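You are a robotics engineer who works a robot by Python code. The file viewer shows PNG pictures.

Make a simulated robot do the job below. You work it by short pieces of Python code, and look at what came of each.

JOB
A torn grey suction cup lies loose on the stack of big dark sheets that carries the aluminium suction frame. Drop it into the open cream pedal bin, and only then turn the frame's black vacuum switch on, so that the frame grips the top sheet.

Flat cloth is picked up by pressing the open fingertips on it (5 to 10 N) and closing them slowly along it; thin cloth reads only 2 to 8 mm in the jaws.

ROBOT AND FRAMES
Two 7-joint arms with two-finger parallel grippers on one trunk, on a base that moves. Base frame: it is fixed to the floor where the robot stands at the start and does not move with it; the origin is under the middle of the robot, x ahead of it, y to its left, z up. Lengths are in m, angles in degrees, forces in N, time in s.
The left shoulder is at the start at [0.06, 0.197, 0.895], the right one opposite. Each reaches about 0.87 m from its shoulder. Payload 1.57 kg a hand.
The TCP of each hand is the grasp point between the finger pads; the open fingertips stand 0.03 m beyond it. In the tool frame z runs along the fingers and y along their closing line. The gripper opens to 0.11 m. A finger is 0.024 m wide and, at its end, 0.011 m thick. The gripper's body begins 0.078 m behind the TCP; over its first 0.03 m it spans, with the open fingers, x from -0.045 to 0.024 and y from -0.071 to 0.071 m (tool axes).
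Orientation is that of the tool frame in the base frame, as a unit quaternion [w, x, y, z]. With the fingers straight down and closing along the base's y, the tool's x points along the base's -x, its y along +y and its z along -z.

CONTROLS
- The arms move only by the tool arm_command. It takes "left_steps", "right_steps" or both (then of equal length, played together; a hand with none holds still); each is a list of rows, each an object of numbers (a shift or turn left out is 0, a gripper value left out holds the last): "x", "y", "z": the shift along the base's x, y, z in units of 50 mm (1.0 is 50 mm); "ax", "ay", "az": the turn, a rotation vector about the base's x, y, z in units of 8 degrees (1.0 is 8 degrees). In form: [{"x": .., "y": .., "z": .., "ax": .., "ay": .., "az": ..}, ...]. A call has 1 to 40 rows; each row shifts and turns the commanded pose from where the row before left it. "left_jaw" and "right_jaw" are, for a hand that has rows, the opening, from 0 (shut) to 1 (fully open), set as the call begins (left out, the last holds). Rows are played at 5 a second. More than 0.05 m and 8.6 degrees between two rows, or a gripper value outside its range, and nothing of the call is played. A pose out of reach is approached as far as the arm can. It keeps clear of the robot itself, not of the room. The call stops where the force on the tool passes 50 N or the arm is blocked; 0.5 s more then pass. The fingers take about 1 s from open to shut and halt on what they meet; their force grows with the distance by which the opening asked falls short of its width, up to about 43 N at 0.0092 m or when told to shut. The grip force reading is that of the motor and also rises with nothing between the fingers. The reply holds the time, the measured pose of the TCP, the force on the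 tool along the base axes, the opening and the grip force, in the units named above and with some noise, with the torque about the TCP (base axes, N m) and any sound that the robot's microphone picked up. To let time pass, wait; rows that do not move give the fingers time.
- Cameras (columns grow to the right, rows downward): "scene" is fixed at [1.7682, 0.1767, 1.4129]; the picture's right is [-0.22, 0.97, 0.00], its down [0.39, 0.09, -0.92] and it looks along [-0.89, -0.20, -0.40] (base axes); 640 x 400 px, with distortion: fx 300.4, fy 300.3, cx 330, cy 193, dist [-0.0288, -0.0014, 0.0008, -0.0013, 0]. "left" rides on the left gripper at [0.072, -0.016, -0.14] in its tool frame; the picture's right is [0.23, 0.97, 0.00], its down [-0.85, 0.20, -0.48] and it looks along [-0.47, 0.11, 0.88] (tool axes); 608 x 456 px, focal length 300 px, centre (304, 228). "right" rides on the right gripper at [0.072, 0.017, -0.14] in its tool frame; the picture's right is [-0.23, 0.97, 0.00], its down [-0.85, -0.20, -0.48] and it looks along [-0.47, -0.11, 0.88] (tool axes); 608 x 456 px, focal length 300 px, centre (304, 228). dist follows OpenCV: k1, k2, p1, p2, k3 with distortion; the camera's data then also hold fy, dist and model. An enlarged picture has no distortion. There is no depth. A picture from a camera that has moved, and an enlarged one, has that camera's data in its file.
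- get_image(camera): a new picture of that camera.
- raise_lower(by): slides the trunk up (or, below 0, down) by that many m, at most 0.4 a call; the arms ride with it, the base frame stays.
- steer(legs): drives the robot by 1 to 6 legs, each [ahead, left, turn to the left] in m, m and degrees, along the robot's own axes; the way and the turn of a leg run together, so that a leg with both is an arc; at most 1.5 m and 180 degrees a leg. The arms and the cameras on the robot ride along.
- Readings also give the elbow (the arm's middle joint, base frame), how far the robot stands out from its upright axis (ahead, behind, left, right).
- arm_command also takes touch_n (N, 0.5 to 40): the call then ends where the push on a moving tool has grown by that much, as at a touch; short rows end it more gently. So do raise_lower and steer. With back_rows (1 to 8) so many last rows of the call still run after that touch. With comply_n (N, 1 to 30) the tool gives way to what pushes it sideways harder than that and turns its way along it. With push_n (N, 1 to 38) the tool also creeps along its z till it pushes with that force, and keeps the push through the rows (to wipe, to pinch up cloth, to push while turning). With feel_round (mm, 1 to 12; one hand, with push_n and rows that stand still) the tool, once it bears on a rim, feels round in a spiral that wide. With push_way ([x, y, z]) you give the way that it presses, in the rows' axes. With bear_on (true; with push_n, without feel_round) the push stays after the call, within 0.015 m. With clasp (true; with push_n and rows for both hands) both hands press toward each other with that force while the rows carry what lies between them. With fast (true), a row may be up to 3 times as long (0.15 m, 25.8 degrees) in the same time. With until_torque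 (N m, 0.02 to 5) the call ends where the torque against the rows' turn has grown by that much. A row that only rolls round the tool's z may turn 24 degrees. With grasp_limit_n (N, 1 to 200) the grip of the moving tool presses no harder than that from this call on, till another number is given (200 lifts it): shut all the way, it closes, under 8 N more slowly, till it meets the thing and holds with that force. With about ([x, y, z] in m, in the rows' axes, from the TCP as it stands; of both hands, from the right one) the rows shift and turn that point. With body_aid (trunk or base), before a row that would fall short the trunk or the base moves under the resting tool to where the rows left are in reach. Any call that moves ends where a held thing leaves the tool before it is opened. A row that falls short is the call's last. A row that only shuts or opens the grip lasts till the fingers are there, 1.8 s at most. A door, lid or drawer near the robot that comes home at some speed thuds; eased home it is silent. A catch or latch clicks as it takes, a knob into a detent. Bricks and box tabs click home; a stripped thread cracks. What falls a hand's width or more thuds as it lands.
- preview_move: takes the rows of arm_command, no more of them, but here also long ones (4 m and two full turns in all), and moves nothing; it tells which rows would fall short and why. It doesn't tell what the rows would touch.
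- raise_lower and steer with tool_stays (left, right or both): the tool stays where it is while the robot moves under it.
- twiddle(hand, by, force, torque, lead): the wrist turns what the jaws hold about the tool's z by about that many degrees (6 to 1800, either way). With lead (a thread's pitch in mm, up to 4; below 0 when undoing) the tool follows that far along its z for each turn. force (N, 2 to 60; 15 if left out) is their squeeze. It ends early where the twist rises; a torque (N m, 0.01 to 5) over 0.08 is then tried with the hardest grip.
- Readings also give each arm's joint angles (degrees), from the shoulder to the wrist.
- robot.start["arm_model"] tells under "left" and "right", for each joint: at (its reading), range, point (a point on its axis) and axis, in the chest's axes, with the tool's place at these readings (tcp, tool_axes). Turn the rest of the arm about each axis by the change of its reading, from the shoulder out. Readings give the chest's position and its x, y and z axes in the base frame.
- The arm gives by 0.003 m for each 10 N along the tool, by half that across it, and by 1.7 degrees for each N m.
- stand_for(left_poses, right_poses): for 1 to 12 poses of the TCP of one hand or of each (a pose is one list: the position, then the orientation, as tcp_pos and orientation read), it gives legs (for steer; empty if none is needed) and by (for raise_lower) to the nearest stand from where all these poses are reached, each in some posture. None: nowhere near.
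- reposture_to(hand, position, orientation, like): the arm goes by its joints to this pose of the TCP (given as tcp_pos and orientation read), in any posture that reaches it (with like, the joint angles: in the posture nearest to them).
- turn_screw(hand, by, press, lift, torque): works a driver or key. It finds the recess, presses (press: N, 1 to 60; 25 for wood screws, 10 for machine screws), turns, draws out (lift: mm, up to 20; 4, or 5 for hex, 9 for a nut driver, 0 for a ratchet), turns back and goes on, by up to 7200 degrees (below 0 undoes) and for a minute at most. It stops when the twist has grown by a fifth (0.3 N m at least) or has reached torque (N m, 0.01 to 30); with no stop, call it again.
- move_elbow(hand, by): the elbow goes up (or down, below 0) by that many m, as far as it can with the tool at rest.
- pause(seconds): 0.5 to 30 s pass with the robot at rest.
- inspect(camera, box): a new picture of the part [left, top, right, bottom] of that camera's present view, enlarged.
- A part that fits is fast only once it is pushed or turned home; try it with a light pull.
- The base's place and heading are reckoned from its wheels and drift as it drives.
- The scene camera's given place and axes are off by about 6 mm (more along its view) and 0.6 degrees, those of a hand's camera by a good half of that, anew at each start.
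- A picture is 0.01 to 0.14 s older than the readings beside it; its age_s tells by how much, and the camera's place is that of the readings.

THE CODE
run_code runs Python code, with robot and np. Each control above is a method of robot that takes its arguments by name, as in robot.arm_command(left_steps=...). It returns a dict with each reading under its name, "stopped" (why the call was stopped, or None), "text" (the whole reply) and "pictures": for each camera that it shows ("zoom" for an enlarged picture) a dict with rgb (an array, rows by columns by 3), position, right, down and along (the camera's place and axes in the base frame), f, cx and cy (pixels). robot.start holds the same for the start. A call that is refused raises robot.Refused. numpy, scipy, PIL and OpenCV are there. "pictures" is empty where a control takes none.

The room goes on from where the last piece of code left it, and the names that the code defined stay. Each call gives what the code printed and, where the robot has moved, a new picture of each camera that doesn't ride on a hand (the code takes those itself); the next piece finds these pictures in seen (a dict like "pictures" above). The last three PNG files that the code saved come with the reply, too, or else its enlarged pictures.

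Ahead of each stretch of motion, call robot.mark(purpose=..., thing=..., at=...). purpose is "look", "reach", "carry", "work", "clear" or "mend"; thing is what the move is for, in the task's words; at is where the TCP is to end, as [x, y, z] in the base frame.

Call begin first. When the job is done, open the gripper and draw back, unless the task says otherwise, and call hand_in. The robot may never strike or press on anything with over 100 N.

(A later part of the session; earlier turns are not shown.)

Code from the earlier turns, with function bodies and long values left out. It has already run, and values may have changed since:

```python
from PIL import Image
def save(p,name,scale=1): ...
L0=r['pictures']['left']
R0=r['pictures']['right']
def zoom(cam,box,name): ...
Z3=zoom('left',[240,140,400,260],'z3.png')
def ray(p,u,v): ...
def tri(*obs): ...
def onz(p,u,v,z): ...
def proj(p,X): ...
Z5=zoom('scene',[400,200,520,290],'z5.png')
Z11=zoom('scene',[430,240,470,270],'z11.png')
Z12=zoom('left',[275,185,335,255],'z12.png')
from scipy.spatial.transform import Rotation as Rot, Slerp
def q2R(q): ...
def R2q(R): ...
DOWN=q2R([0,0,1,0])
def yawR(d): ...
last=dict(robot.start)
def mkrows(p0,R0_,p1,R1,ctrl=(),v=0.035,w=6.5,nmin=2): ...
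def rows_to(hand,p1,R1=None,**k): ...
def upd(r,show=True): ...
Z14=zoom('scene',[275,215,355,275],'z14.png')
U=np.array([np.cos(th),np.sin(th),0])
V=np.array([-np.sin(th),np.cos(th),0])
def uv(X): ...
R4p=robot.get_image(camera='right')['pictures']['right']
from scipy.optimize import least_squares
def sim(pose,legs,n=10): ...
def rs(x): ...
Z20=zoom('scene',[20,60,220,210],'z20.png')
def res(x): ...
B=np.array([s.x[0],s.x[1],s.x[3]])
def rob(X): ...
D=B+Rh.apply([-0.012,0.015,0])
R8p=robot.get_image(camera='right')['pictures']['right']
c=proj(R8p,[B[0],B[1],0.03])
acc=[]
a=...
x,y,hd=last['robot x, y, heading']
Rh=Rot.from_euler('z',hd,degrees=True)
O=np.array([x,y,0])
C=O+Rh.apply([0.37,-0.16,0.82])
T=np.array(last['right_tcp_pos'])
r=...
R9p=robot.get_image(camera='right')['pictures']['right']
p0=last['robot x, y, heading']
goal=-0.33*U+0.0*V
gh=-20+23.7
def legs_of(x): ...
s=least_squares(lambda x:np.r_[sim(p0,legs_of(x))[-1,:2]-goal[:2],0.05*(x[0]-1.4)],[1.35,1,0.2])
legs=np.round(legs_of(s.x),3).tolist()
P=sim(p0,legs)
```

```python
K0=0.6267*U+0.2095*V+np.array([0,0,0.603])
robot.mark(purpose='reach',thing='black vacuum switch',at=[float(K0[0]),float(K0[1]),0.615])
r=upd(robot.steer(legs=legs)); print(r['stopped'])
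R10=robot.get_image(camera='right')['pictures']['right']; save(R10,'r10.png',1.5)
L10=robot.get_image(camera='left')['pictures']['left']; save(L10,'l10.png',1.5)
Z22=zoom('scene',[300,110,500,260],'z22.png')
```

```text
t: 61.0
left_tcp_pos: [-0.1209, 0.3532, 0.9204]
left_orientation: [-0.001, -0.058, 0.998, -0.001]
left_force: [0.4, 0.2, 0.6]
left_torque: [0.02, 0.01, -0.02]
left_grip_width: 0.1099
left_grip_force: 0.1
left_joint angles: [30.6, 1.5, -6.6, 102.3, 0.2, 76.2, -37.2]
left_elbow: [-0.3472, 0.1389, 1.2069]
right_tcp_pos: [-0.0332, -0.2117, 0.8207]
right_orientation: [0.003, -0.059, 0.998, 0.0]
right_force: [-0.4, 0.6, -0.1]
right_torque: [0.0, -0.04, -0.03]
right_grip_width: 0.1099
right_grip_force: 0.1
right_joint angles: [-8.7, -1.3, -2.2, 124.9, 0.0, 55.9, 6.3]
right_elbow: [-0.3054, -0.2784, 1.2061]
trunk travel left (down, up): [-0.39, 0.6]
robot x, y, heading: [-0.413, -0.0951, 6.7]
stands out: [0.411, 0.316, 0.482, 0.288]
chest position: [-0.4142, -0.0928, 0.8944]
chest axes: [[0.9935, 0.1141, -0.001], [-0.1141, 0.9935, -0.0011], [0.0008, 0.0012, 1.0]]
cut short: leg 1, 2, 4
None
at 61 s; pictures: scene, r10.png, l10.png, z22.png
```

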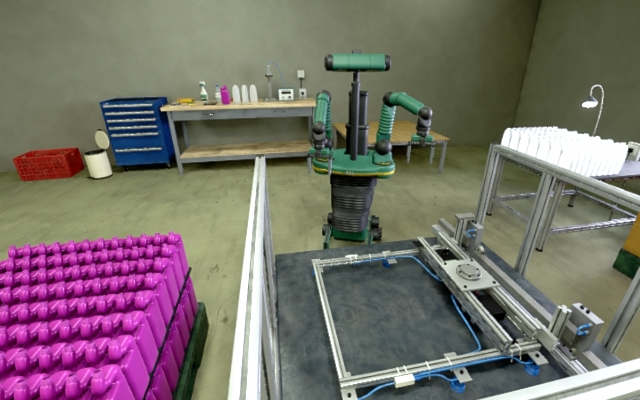

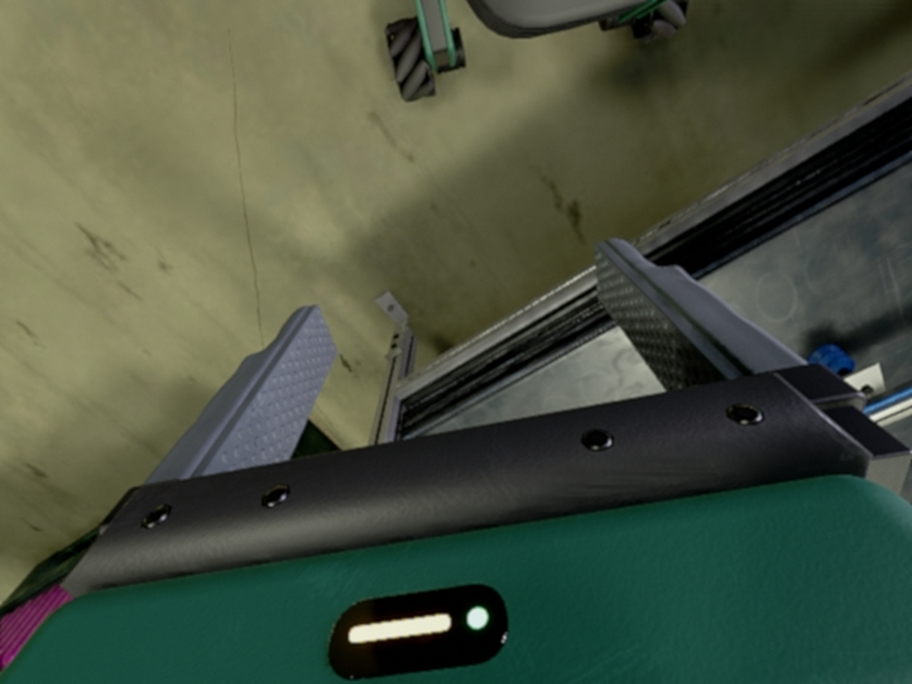

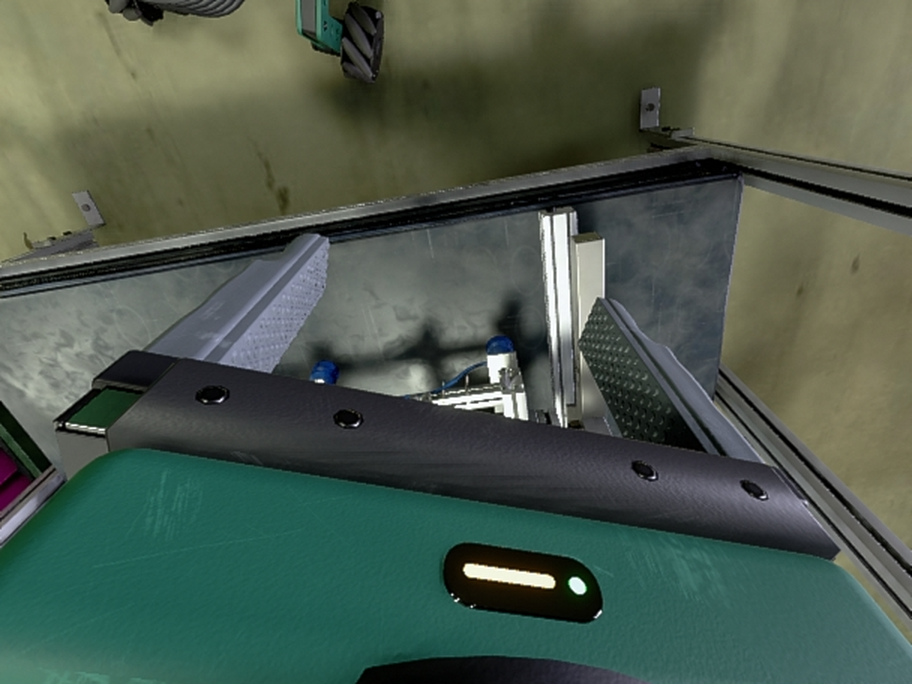

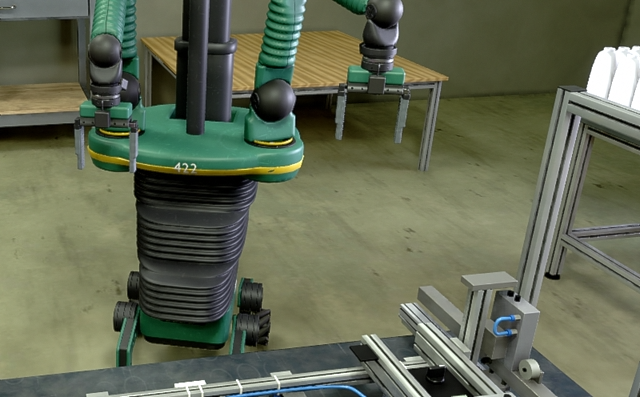

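```python
f0=onz(R0,262/1.5,228/1.5,0.004); f0b=onz(R4p,315/1.5,196/1.5,0.004); print(uv(f0),uv(f0b))
f1=onz(R10,390/1.5,307/1.5,0.004); f1b=onz(L10,85/1.5,207/1.5,0.004); f2=onz(L10,650/1.5,106/1.5,0.004); print(uv(f1),uv(f1b),uv(f2))
for p,q in ((L10,(741,178)),(L10,(0,298)),(L10,(400,231)),(R10,(402,439)),(R10,(912,165))): print(uv(onz(p,q[0]/1.5,q[1]/1.5,0.442)))
d=f2-f1b; print(np.degrees(np.arctan2(d[1],d[0]))-90)
print('bars',uv(onz(L10,556/1.5,211/1.5,0.55)),uv(onz(L10,590/1.5,238/1.5,0.58)))
# front rail: height where both cameras agree
for z in (0.1,0.2,0.25,0.3,0.35): print(z,uv(onz(L10,400/1.5,199/1.5,z)),uv(onz(R10,800/1.5,135/1.5,z)),uv(onz(R0,350/1.5,182/1.5,z)))
```

```text
[ 0.2264 -0.6268  0.004 ] [ 0.2248 -0.6249  0.004 ]
[ 0.1252 -0.4936  0.004 ] [ 0.1177 -0.4937  0.004 ] [-0.0007  0.7763  0.004 ]
[0.0746 0.7408 0.442 ]
[ 0.1716 -0.321   0.442 ]
[0.113  0.2873 0.442 ]
[ 0.1753 -0.4395  0.442 ]
[0.1284 0.2518 0.442 ]
29.02859556482828
bars [0.0756 0.4797 0.55  ] [0.1001 0.5114 0.58  ]
0.1 [0.1325 0.2462 0.1   ] [0.1784 0.3462 0.1   ] [ 0.2723 -0.3796  0.1   ]
0.2 [0.1143 0.2599 0.2   ] [0.1369 0.2892 0.2   ] [ 0.2731 -0.3519  0.2   ]
0.25 [0.1053 0.2667 0.25  ] [0.1162 0.2608 0.25  ] [ 0.2735 -0.3381  0.25  ]
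0.3 [0.0962 0.2735 0.3   ] [0.0954 0.2323 0.3   ] [ 0.2739 -0.3243  0.3   ]
0.35 [0.0871 0.2803 0.35  ] [0.0747 0.2039 0.35  ] [ 0.2743 -0.3104  0.35  ]
at 61 s; pictures: none, as the robot has not moved
```

```python
th2=29.0; R2=Rot.from_euler('z',th2,degrees=True)
O2=(f1+f1b)/2-R2.apply([0.2256,-0.626,0.004])
def uv2(X): return R2.inv().apply(np.array(X)-O2)
def od(q): return O2+R2.apply(q)
print(uv2(f2),uv2(onz(L10,741/1.5,178/1.5,0.442)),uv2(onz(R10,402/1.5,439/1.5,0.442)))
x,y,hd=last['robot x, y, heading']; print('robot',uv2([x,y,0]),hd-th2)
g=od([-0.06,0.02,0]); leg=rob(g); print(leg)
assert np.linalg.norm(leg)<0.35
K=od([0.6267,0.2095,0.615])
robot.mark(purpose='reach',thing='black vacuum switch',at=K.tolist())
r=upd(robot.steer(legs=[[float(leg[0]),float(leg[1]),0]])); print(r['stopped'])
x,y,hd=last['robot x, y, heading']; print('robot',uv2([x,y,0]),hd-th2)
L11=robot.get_image(camera='left')['pictures']['left']; save(L11,'l11.png',1.5)
c=proj(L11,od([0.6267,0.2095,0.603])); print(c)
Z23=zoom('left',[int(c[0]-60),int(c[1]-60),int(c[0]+100),int(c[1]+60)],'z23.png')
Z24=zoom('left',[int(c[0]-36),int(c[1]-27),int(c[0]+44),int(c[1]+37)],'z24.png')
```

```text
[0.2212 0.6498 0.004 ] [0.2929 0.6075 0.442 ] [ 0.2842 -0.577   0.442 ]
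robot [-0.2571 -0.0062 -0.    ] -22.3
[0.1724 0.099  0.    ]
t: 63.1
left_tcp_pos: [0.0405, 0.4743, 0.9206]
left_orientation: [-0.001, -0.058, 0.998, -0.001]
left_force: [0.3, -0.1, -0.9]
left_torque: [0.03, 0.02, 0.01]
left_grip_width: 0.1099
left_grip_force: 0.1
left_joint angles: [30.6, 1.6, -6.6, 102.3, 0.2, 76.2, -37.2]
left_elbow: [-0.1825, 0.2599, 1.2037]
right_tcp_pos: [0.1308, -0.0914, 0.8201]
right_orientation: [0.002, -0.061, 0.998, 0.0]
right_force: [0.2, -0.2, -0.1]
right_torque: [-0.04, -0.01, 0.02]
right_grip_width: 0.1099
right_grip_force: 0.0
right_joint angles: [-8.7, -1.3, -2.2, 124.9, 0.0, 55.9, 6.3]
right_elbow: [-0.1438, -0.1549, 1.2029]
trunk travel left (down, up): [-0.39, 0.6]
robot x, y, heading: [-0.2511, 0.0247, 6.8]
stands out: [0.411, 0.326, 0.481, 0.306]
chest position: [-0.2516, 0.0286, 0.8946]
chest axes: [[0.9934, 0.1149, -0.0011], [-0.1149, 0.9934, -0.0008], [0.001, 0.0009, 1.0]]
None
robot [-0.0574  0.0201 -0.    ] -22.2
[290.112  249.1462]
at 63 s; pictures: scene, l11.png, z23.png, z24.png
```

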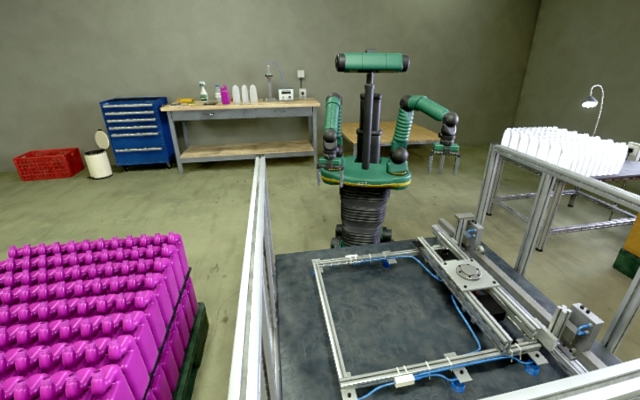

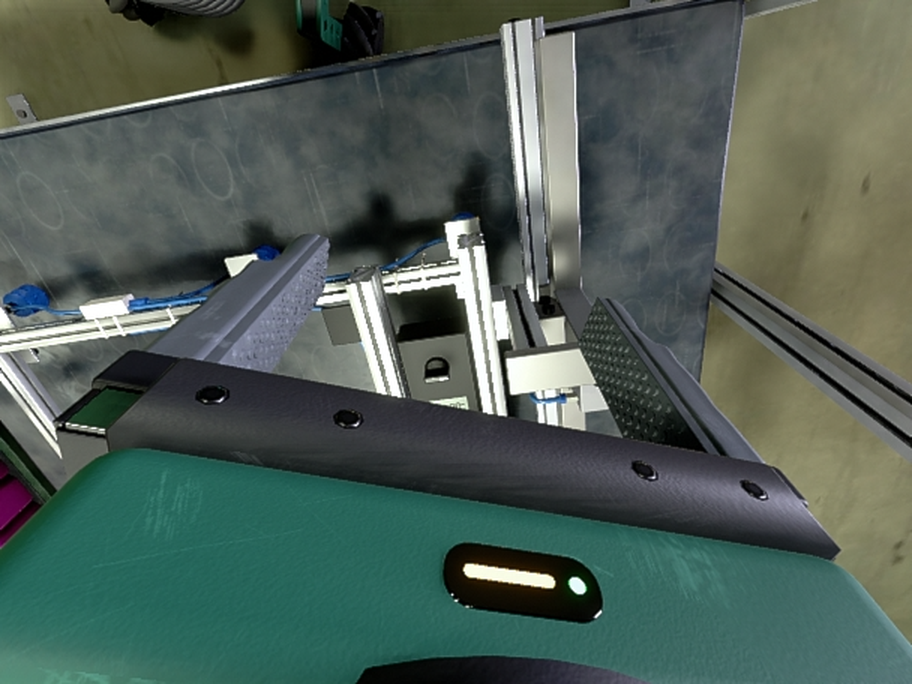

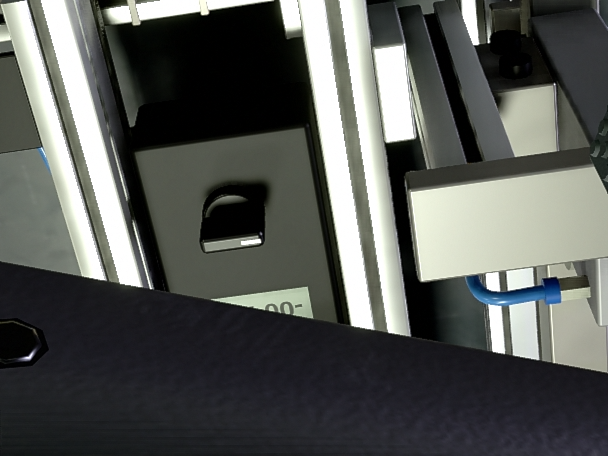

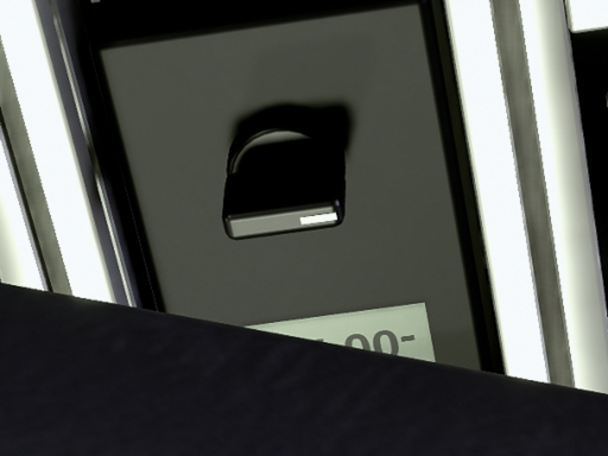

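```python
a=onz(Z24,226,228,0.603); b=onz(Z24,343,215,0.603); Kt=(a+b)/2; print(uv2(a),uv2(b),uv2(Kt))
e=onz(Z24,419,3,0.574)-onz(Z24,100,49,0.574); print('panel edge',np.degrees(np.arctan2(e[1],e[0])),'blade',np.degrees(np.arctan2((b-a)[1],(b-a)[0])))
print('post',uv2(onz(Z23,420,281,0.7315)),uv2(onz(Z23,410,188,0.7315)))
H=Kt.copy(); H[2]=0.67
rows=rows_to('left',H,yawR(119),ctrl=[[H[0],H[1],0.88],[H[0],H[1],0.8]],w=8)
pv=robot.preview_move(left_steps=rows+[dict(z=-0.55)]*2+[dict(az=-1)]*12)['text']; print(len(rows),pv)
if pv.startswith('every row'):
    robot.mark(purpose='reach',thing='black vacuum switch',at=[float(Kt[0]),float(Kt[1]),0.616])
    r=upd(robot.arm_command(left_steps=rows,left_jaw=0.3)); print(r['stopped'])
    L12=robot.get_image(camera='left')['pictures']['left']; save(L12,'l12.png',1.5)
    c=proj(L12,Kt)
    Z25=zoom('left',[int(c[0]-80),int(c[1]-70),int(c[0]+80),int(c[1]+50)],'z25.png')
    Z26=zoom('scene',[400,190,510,270],'z26.png')
```

```text
[0.635  0.1949 0.603 ] [0.6358 0.2251 0.603 ] [0.6354 0.21   0.603 ]
panel edge 119.07195683380442 blade 117.37692643986962
post [0.5794 0.2921 0.7315] [0.5413 0.2927 0.7315]
22 every row is in reach
t: 68.7
left_tcp_pos: [0.2623, 0.5259, 0.6723]
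left_orientation: [-0.002, 0.861, -0.509, -0.001]
left_force: [0.9, -1.4, 0.0]
left_torque: [-0.01, -0.01, 0.01]
left_grip_width: 0.0334
left_grip_force: 0.1
left_joint angles: [15.1, 56.3, -18.8, 65.8, 17.8, 60.3, 77.5]
left_elbow: [0.0372, 0.3446, 1.0408]
right_tcp_pos: [0.1308, -0.0916, 0.82]
right_orientation: [0.002, -0.061, 0.998, 0.0]
right_force: [0.3, -0.8, 0.4]
right_torque: [-0.04, 0.02, 0.01]
right_grip_width: 0.1099
right_grip_force: 0.0
right_joint angles: [-8.7, -1.5, -2.2, 125.0, 0.0, 55.9, 6.3]
right_elbow: [-0.141, -0.1542, 1.2084]
left joints allow a turn about the tool's z of: [280.0, -110.0]
trunk travel left (down, up): [-0.39, 0.6]
robot x, y, heading: [-0.2512, 0.0246, 6.8]
stands out: [0.632, 0.326, 0.487, 0.306]
chest position: [-0.2505, 0.0283, 0.8951]
chest axes: [[0.9934, 0.1149, -0.002], [-0.1149, 0.9934, -0.0008], [0.0019, 0.0011, 1.0]]
None
at 69 s; pictures: scene, l12.png, z25.png, z26.png
```

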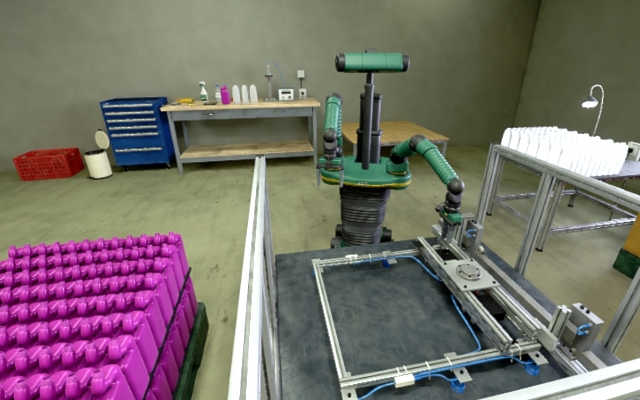

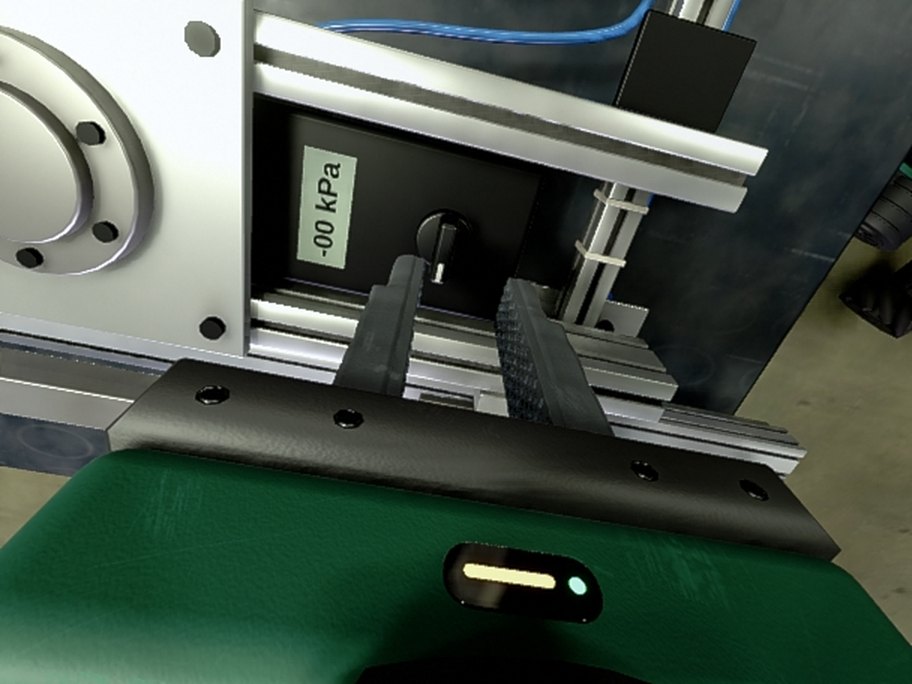

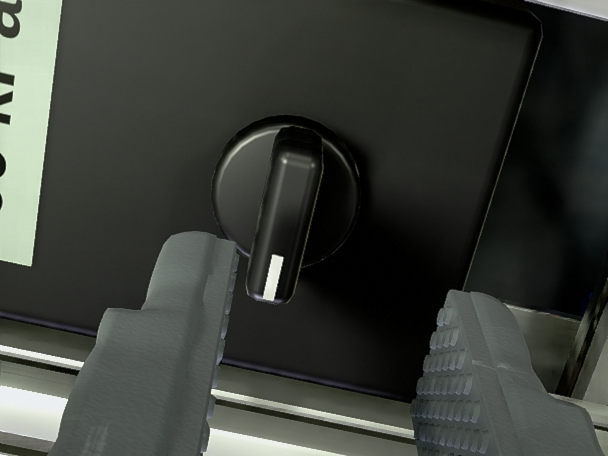

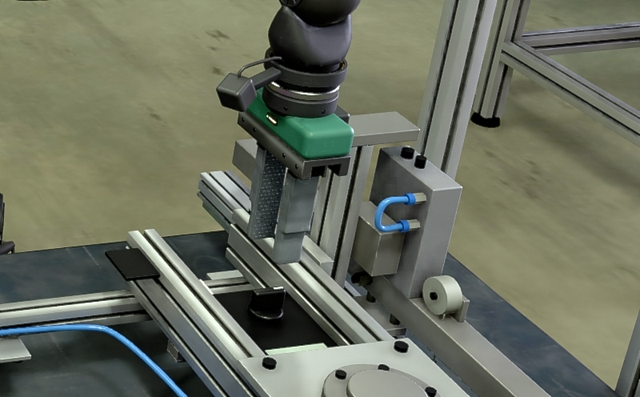

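```python
for n,a,b in (('mark in',(300,221),(277,255)),('mark out',(337,216),(269,300)),('disp',(425,303),(33,266)),('blade far end',(226,228),(296,158))):
    X,e=tri((Z24,*a),(Z25,*b)); print(n,uv2(X),np.round(e,4))
for z in (0.601,0.603,0.605):
    a=onz(Z25,296,152,z); b=onz(Z25,269,303,z); print(z,uv2(a),uv2(b),uv2((a+b)/2),np.degrees(np.arctan2((b-a)[1],(b-a)[0])))
for z in (0.574,0.577,0.579): print(uv2(onz(Z25,286,192,z)),uv2(onz(Z25,211,192,z)),uv2(onz(Z25,362,192,z)))
T=np.array(last['left_tcp_pos']); print('tcp',uv2(T)); Rm=q2R(last['left_orientation']).as_matrix()
for s in (-1,1):
    for xx in (0.012,-0.012): print(s,xx,proj(Z25,T+Rm@np.array([xx,s*0.0167,0.03])))
```

```text
mark in [0.6414 0.2123 0.5939] [0.0004 0.0004]
mark out [0.6411 0.222  0.5942] [0.0005 0.0005]
disp [0.6937 0.2378 0.5633] [0.0004 0.0004]
blade far end [0.6416 0.1929 0.5924] [0.0001 0.0001]
0.601 [0.6422 0.1896 0.601 ] [0.641  0.2195 0.601 ] [0.6416 0.2045 0.601 ] 121.32619923759053
0.603 [0.6422 0.1891 0.603 ] [0.641  0.2187 0.603 ] [0.6416 0.2039 0.603 ] 121.32619923759046
0.605 [0.6423 0.1886 0.605 ] [0.6411 0.218  0.605 ] [0.6417 0.2033 0.605 ] 121.32619923759049
[0.6414 0.2049 0.574 ] [0.6568 0.2084 0.574 ] [0.6258 0.2013 0.574 ]
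[0.6415 0.204  0.577 ] [0.6567 0.2076 0.577 ] [0.6261 0.2005 0.577 ]
[0.6416 0.2035 0.579 ] [0.6567 0.207  0.579 ] [0.6263 0.2    0.579 ]
tcp [0.6346 0.2096 0.6723]
-1 0.012 [221.9068 256.4968]
-1 -0.012 [194.2013 393.6015]
1 0.012 [430.8064 302.8385]
1 -0.012 [391.3642 434.5928]
at 69 s; pictures: none, as the robot has not moved
```

```python
Z27=zoom('scene',[432,230,468,258],'z27.png'); save(Z27,'z27.png',2)
Z28=zoom('left',[255,130,375,235],'z28.png'); save(Z28,'z28.png',2)
print(Z27['f'],Z28['f'])
```

```text
4206.3 1302.0
at 69 s; pictures: z27.png, z28.png
```

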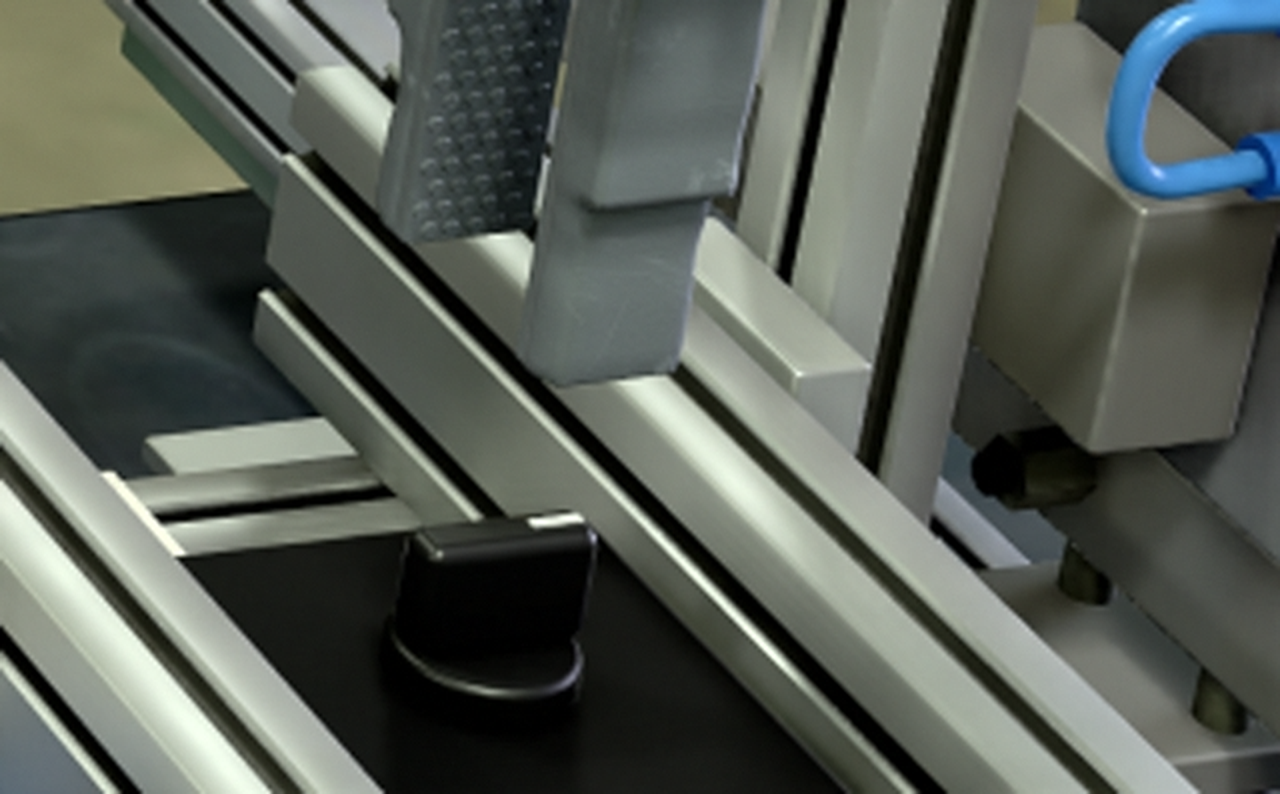

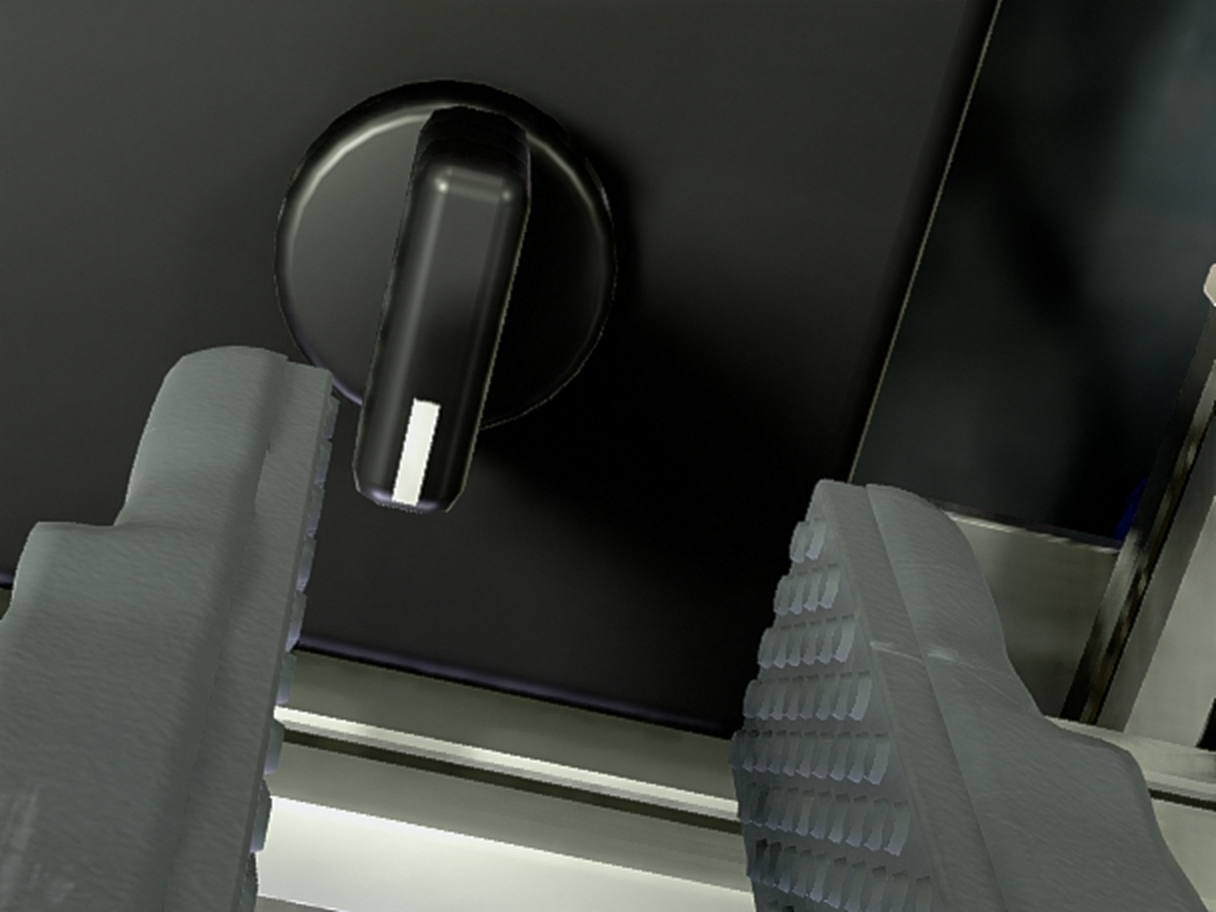

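```python
def adj(p,d):
    M=np.array([p['right'],p['down'],p['along']]).T
    M2=M@Rot.from_rotvec(d[3:]).as_matrix()
    q={k:v for k,v in p.items() if k!='rgb'}; q['position']=np.array(p['position'])+M@d[:3]; q['right'],q['down'],q['along']=M2.T
    return q
T=np.array(last['left_tcp_pos']); Rm=q2R(last['left_orientation']).as_matrix()
TR=np.array([0.6054,-0.1763,0.6278]); RR=q2R([0.0,-0.206,0.979,0.003]).as_matrix()
pts={'mi':([0.627,0.215,0.603],[('s',Z27,(529/2,523/2)),('n',Z28,(213,201)),('n',Z24,(300,221)),('o',Z12,(318,197))]),
'mo':([0.627,0.224,0.603],[('s',Z27,(291,259)),('n',Z28,(202,251.5)),('n',Z24,(337,216)),('o',Z12,(353,192))]),
'dA':([0.678,0.24,0.574],[('s',Z11,(400,257)),('o',Z12,(436,295)),('n',Z24,(425,303)),('n',Z25,(33,266))]),
'dB':([0.678,0.18,0.574],[('s',Z11,(245,277)),('o',Z12,(233,328)),('n',L12,(238,104.7))]),
'tp':([0.534,0.29,0.73],[('s',Z5,(292,62)),('o',Z3,(457,157)),('n',Z23,(410,188))])}
R1_=Rot.from_euler('z',23.7,degrees=True)
def t2o(X,x): return od(Rot.from_euler('z',x[14]).apply(uv(X)-[0.63,0.21,0])+[0.63+x[12],0.21+x[13],0])
def o2t(X,x): return R1_.apply(Rot.from_euler('z',-x[14]).apply(uv2(X)-[0.63+x[12],0.21+x[13],0])+[0.63,0.21,0])
def err(p,X,q,sig):
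    dist=(np.array(X)-p['position'])@p['along']; return list((proj(p,X)-np.array(q))/p['f']*dist/sig)
def res(x):
    dl=x[:6]; ds=x[6:12]
    o=list(dl[:3]/0.0025)+list(dl[3:]/np.radians(0.3))+list(ds[:3]/0.005)+list(ds[3:]/np.radians(0.5))+[x[14]/0.01]
    for i,(k,(g,obs)) in enumerate(pts.items()):
        X=x[15+3*i:18+3*i]
        for t,p,q in obs:
            o+=err(adj(p,ds if t=='s' else dl),t2o(X,x) if t=='n' else X,q,0.0013 if (p is Z24 or p is Z12 or p is Z3 or p is Z23) else 0.0007)
    for s,q in ((-1,(335/2,371/2)),(1,(410,240))): o+=err(adj(Z28,dl),T+Rm@[0.012,s*0.017,0.03],q,0.0007)
    o+=err(adj(Z27,ds),o2t(T+Rm@[0,-0.0265,0.03],x),(306,190),0.0008)
    o+=err(adj(Z27,ds),o2t(T+Rm@[0.012,0.017,0.03],x),(206,121.5),0.0008)
    for s,q in ((-1,(240,218)),(1,(370,204))): o+=err(adj(Z14,ds),TR+RR@[-0.012,s*0.047,0.03],q,0.0015)
    return np.array(o)
x0=np.r_[np.zeros(15),np.concatenate([R1_.apply(g) for g,_ in pts.values()])]
s=least_squares(res,x0,x_scale=0.001); x=s.x; print(x[:15]); print(np.round(s.fun,1))
for i,k in enumerate(pts): print(k,uv(x[15+3*i:18+3*i]),uv2(t2o(x[15+3*i:18+3*i],x)))
zt=(x[17]+x[20])/2; zp=(x[23]+x[26])/2; DL=x[:6]
print(uv2(onz(adj(Z28,DL),223,129,zp+0.005)), uv2((onz(adj(Z28,DL),238,83,zt-0.001)+onz(adj(Z28,DL),202,255,zt-0.001))/2), uv2(T))
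```

```text
[-0.0029  0.0011 -0.0003 -0.0061  0.0036 -0.0032 -0.0007  0.0002 -0.0039
 -0.0035  0.0011  0.0001  0.0088 -0.0003 -0.0009]
[-1.2  0.4 -0.1 -1.2  0.7 -0.6 -0.1  0.  -0.8 -0.4  0.1  0.  -0.1  0.3
  0.   0.5 -0.3  0.4  0.3 -0.1  0.2  0.1  0.   0.3 -0.2  0.3  0.3  0.1
  0.  -0.5  0.1 -0.1 -0.1  0.4  0.  -0.3  0.2 -0.   0.  -0.2 -0.  -0.1
  0.1  0.1 -0.  -0.2 -0.3 -0.1  0.2 -0.5 -0.1 -0.6  0.   0.8 -0.4 -0.5
  0.2 -0.   0.2 -0.5 -0.1]
mi [0.6339 0.2127 0.6011] [0.6427 0.2123 0.6011]
mo [0.6339 0.2222 0.601 ] [0.6428 0.2218 0.601 ]
dA [0.6851 0.2383 0.5715] [0.6939 0.2379 0.5715]
dB [0.6854 0.1786 0.5715] [0.6942 0.1782 0.5715]
tp [0.5387 0.2912 0.7273] [0.5476 0.2909 0.7273]
[0.643  0.2074 0.5765] [0.643  0.2078 0.6001] [0.6346 0.2096 0.6723]
at 69 s; pictures: none, as the robot has not moved
```

```python
K=od([0.643,0.2076,0.6145])
robot.mark(purpose='reach',thing='black vacuum switch',at=K.tolist())
r=upd(robot.arm_command(left_steps=rows_to('left',K,yawR(119.3),ctrl=[[K[0],K[1],0.655]],v=0.018)),False); print(r['stopped'],uv2(r['left_tcp_pos']),r['left_force'])
Z29=zoom('left',[245,155,385,260],'z29.png')
if r['stopped'] is None and np.linalg.norm(r['left_force'])<4 and np.linalg.norm(np.array(r['left_tcp_pos'])-K)<0.0025:
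    r=upd(robot.arm_command(left_steps=[{}],left_jaw=0.0,grasp_limit_n=25)); print(r['stopped'],uv2(r['left_tcp_pos']))
L13=robot.get_image(camera='left')['pictures']['left']; save(L13,'l13.png',1.5)
Z30=zoom('scene',[400,195,510,275],'z30.png')
```

```text
None [0.6429 0.2086 0.6122] [-0.5, 0.1, 1.2]
at 70 s; pictures: scene, z29.png, l13.png, z30.png
```

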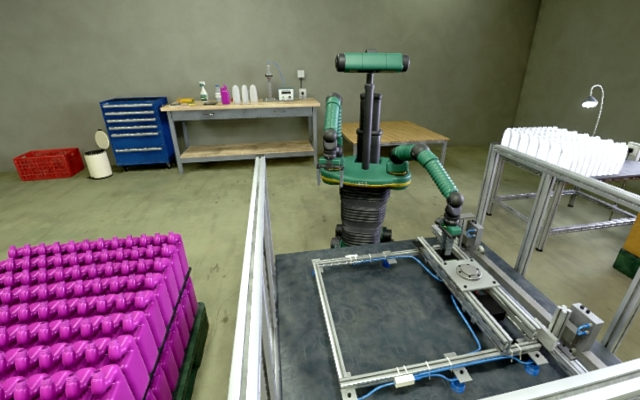

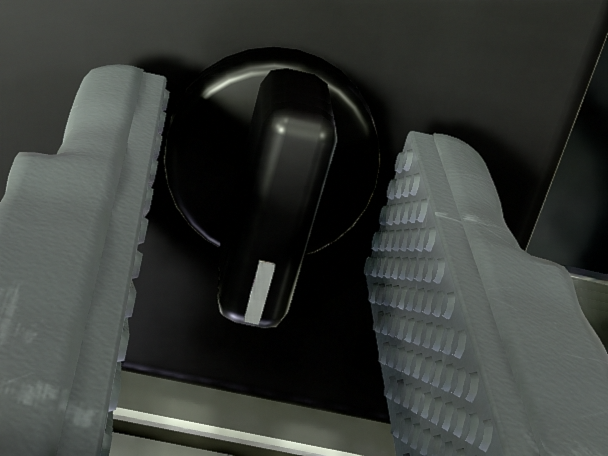

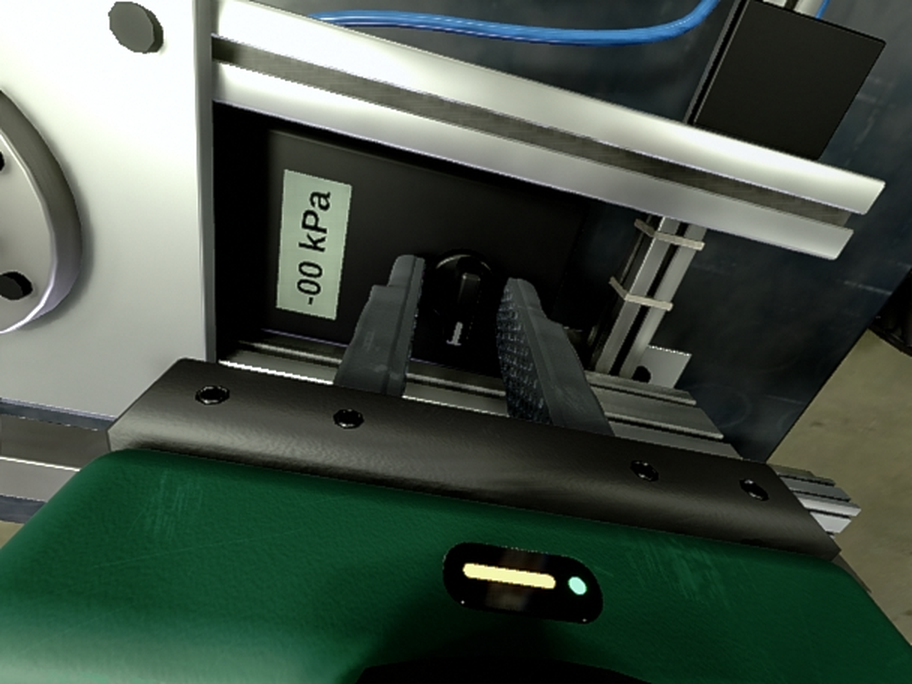

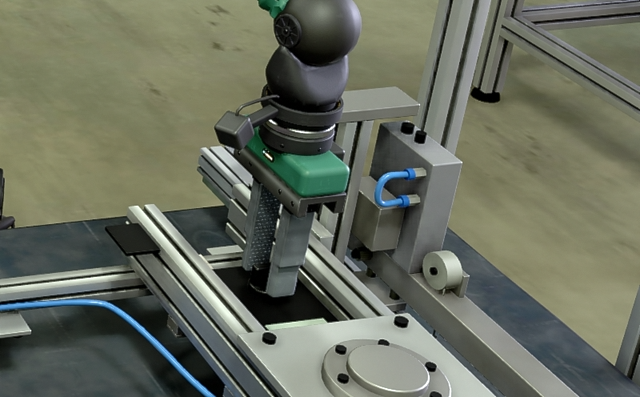

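```python
r=upd(robot.arm_command(left_steps=[{}],left_jaw=0.0,grasp_limit_n=25),False); print(r['stopped'],uv2(r['left_tcp_pos']),r['left_force'],r['left_torque'],r['left_grip_width'],r['left_grip_force'])
assert r['stopped'] is None and 0.004<r['left_grip_width']<0.013 and np.linalg.norm(r['left_force'])<12
robot.mark(purpose='work',thing='black vacuum switch',at=list(r['left_tcp_pos']))
r=upd(robot.arm_command(left_steps=[dict(az=-a/8) for a in [2,3]+[5]*16+[3,2]],until_torque=0.35)); print(r['stopped'])
L14=robot.get_image(camera='left')['pictures']['left']; save(L14,'l14.png',1.5)
Z31=zoom('scene',[400,195,510,275],'z31.png')
print((q2R(r['left_orientation'])*DOWN.inv()).as_euler('zyx',degrees=True))
```

```text
None [0.6419 0.2069 0.6145] [0.0, -0.9, 0.2] [0.06, -0.13, -0.3] 0.01 22.7
t: 75.8
left_tcp_pos: [0.2696, 0.5275, 0.6145]
left_orientation: [-0.001, -0.254, 0.967, 0.001]
left_force: [-1.7, 1.3, 0.3]
left_torque: [0.04, -0.03, 0.0]
left_grip_width: 0.01
left_grip_force: 22.5
left_joint angles: [24.9, 62.9, 0.0, 61.4, -0.1, 55.7, -2.1]
left_elbow: [0.0361, 0.3809, 1.0062]
right_tcp_pos: [0.1309, -0.0913, 0.82]
right_orientation: [0.002, -0.061, 0.998, 0.0]
right_force: [1.0, 0.0, 0.2]
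right_torque: [0.01, -0.02, 0.01]
right_grip_width: 0.1099
right_grip_force: 0.1
right_joint angles: [-8.7, -1.5, -2.2, 125.0, 0.0, 55.9, 6.3]
right_elbow: [-0.141, -0.1542, 1.2084]
left joints allow a turn about the tool's z of: [190.0, -200.0]
trunk travel left (down, up): [-0.39, 0.6]
robot x, y, heading: [-0.2512, 0.0246, 6.8]
stands out: [0.629, 0.326, 0.499, 0.306]
chest position: [-0.2504, 0.0288, 0.895]
chest axes: [[0.9934, 0.1149, -0.0021], [-0.1149, 0.9934, -0.0013], [0.002, 0.0015, 1.0]]
heard: click
None
[29.4345  0.14    0.0817]
at 76 s; pictures: scene, l14.png, z31.png
```

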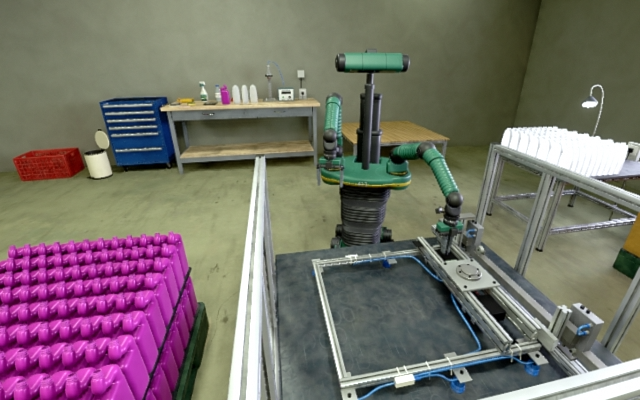

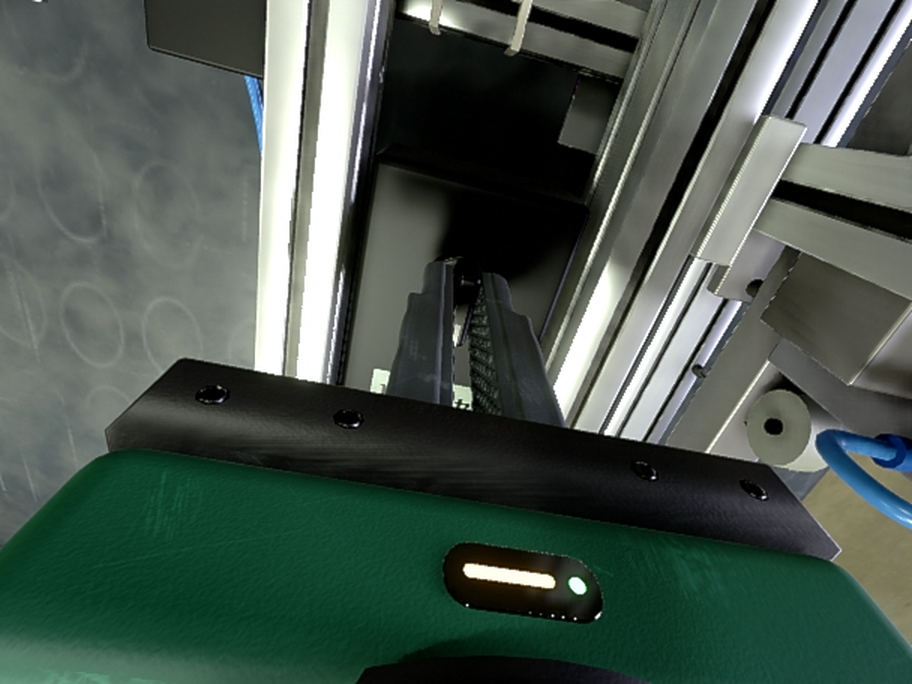

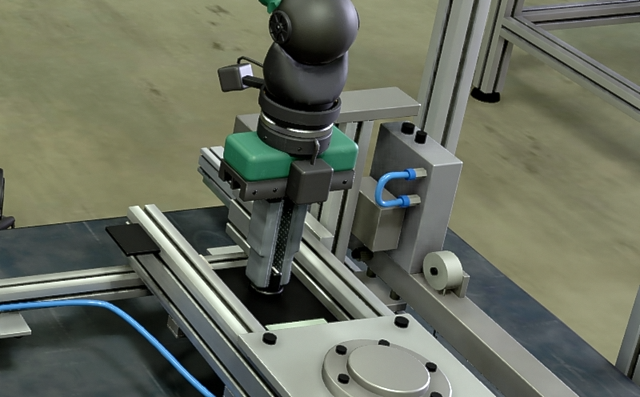

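```python
robot.mark(purpose='clear',thing='black vacuum switch',at=list(last['left_tcp_pos']))
r=upd(robot.arm_command(left_steps=[{}],left_jaw=0.4),False); print(r['stopped'],r['left_force'],r['left_grip_width'],r.get('heard'))
Z32=zoom('left',[225,160,395,290],'z32.png')
```

```text
None [0.0, 0.0, 0.2] 0.0438 None
at 77 s; pictures: scene, z32.png
```

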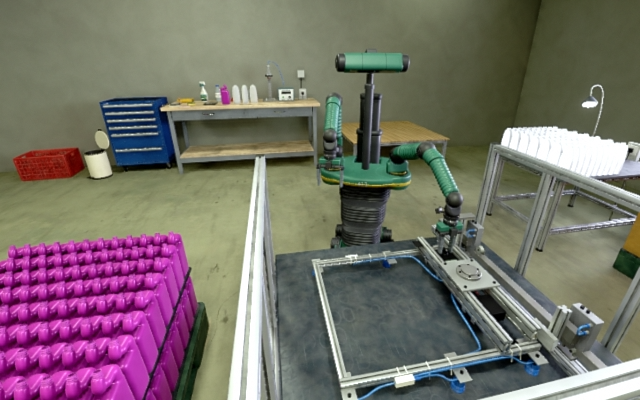

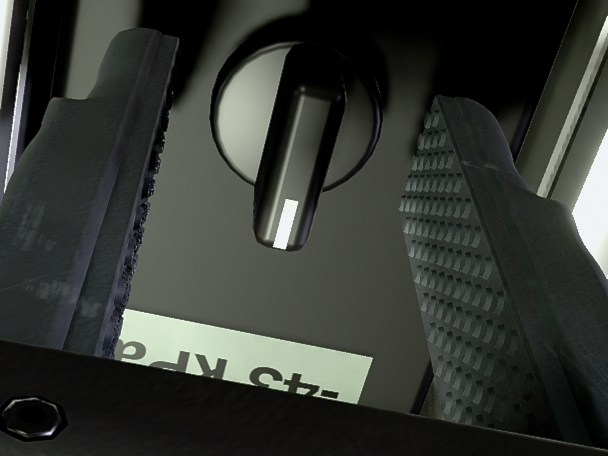

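```python
T=np.array(last['left_tcp_pos']); E=od([0.49,0.20,0.89])
robot.mark(purpose='clear',thing='black vacuum switch',at=E.tolist())
r=upd(robot.arm_command(left_steps=rows_to('left',E,ctrl=[[T[0],T[1],0.76],[T[0],T[1],0.86]],v=0.04))); print(r['stopped'])
L15=robot.get_image(camera='left')['pictures']['left']; save(L15,'l15.png',1.5)
c=proj(L15,od([0.67,0.208,0.58])); bx=[int(c[0]-60),int(c[1]-45),int(c[0]+60),int(c[1]+45)]
Z33=zoom('left',bx,'z33.png')
r=upd(robot.pause(seconds=2),False)
Z34=zoom('left',bx,'z34.png')
```

```text
t: 79.6
left_tcp_pos: [0.1423, 0.4495, 0.8894]
left_orientation: [-0.001, -0.254, 0.967, 0.0]
left_force: [-0.3, -0.7, -1.3]
left_torque: [-0.01, -0.01, 0.01]
left_grip_width: 0.0438
left_grip_force: 0.0
left_joint angles: [24.4, 14.1, -0.7, 92.2, 0.1, 73.6, -2.3]
left_elbow: [-0.1207, 0.2869, 1.1882]
right_tcp_pos: [0.1309, -0.0918, 0.8199]
right_orientation: [0.002, -0.061, 0.998, 0.0]
right_force: [-0.8, 0.0, -0.2]
right_torque: [-0.03, 0.02, -0.01]
right_grip_width: 0.1099
right_grip_force: 0.0
right_joint angles: [-8.7, -1.3, -2.2, 124.9, 0.0, 55.9, 6.3]
right_elbow: [-0.1405, -0.157, 1.2068]
left joints allow a turn about the tool's z of: [180.0, -180.0]
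trunk travel left (down, up): [-0.39, 0.6]
robot x, y, heading: [-0.2512, 0.0246, 6.8]
stands out: [0.488, 0.326, 0.435, 0.306]
chest position: [-0.2509, 0.0281, 0.8951]
chest axes: [[0.9934, 0.1149, -0.0015], [-0.1149, 0.9934, -0.0006], [0.0014, 0.0008, 1.0]]
None
at 82 s; pictures: scene, l15.png, z33.png, z34.png
```

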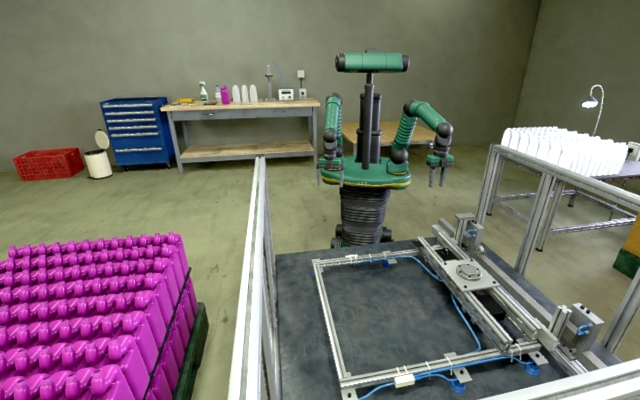

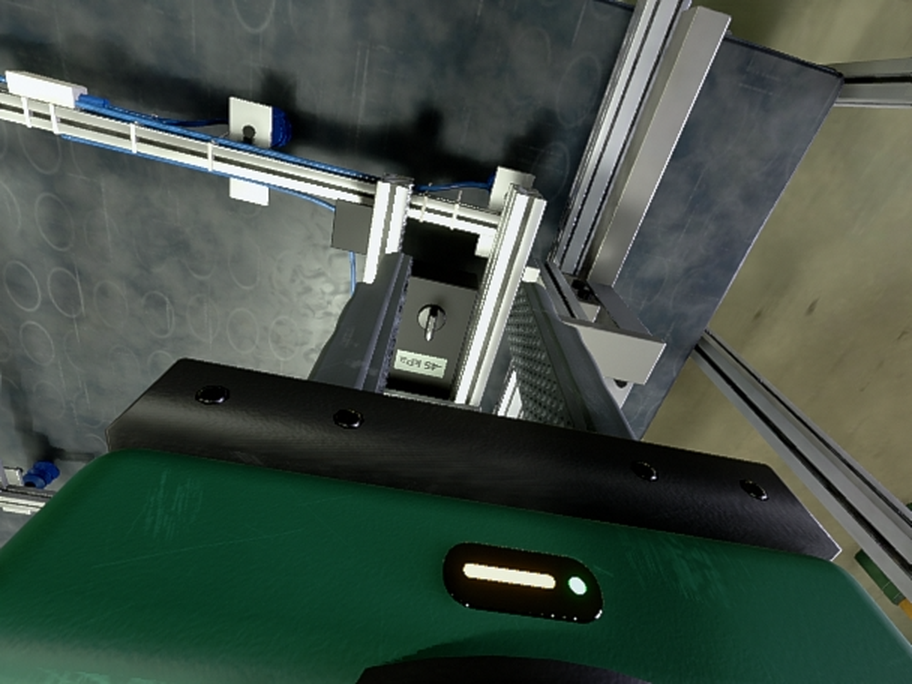

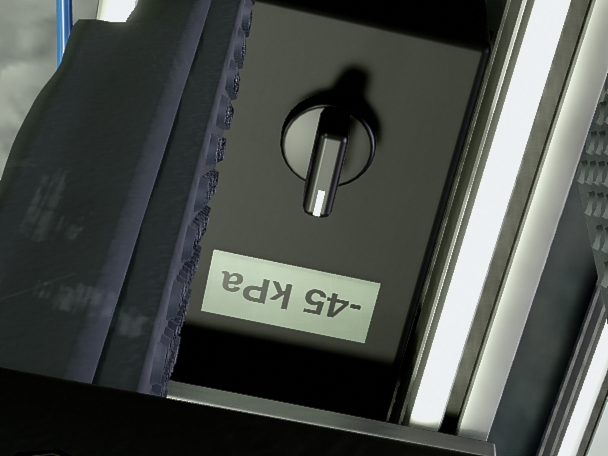

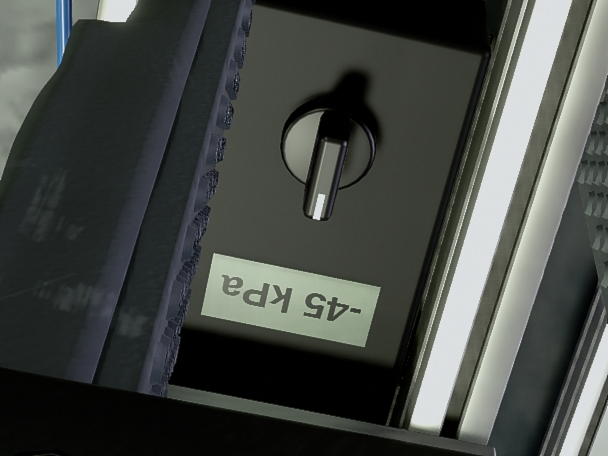

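```python
Z35=zoom('scene',[260,220,640,400],'z35.png')
Z36=zoom('scene',[60,115,160,190],'z36.png')
```

```text
at 82 s; pictures: z35.png, z36.png
```

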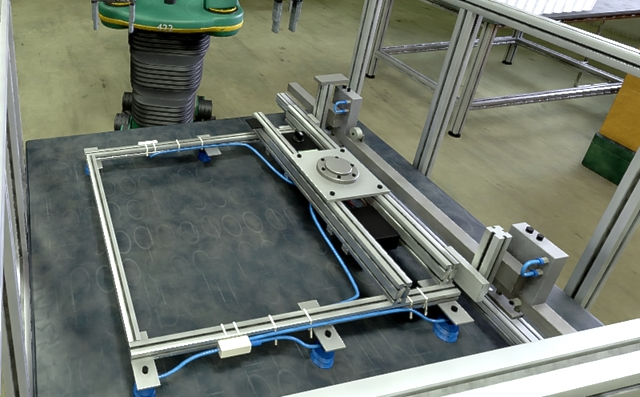

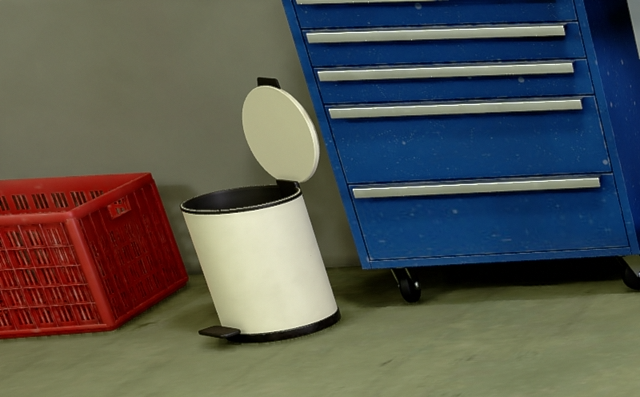

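Request:
hand_in()

```text
Handed in.
```

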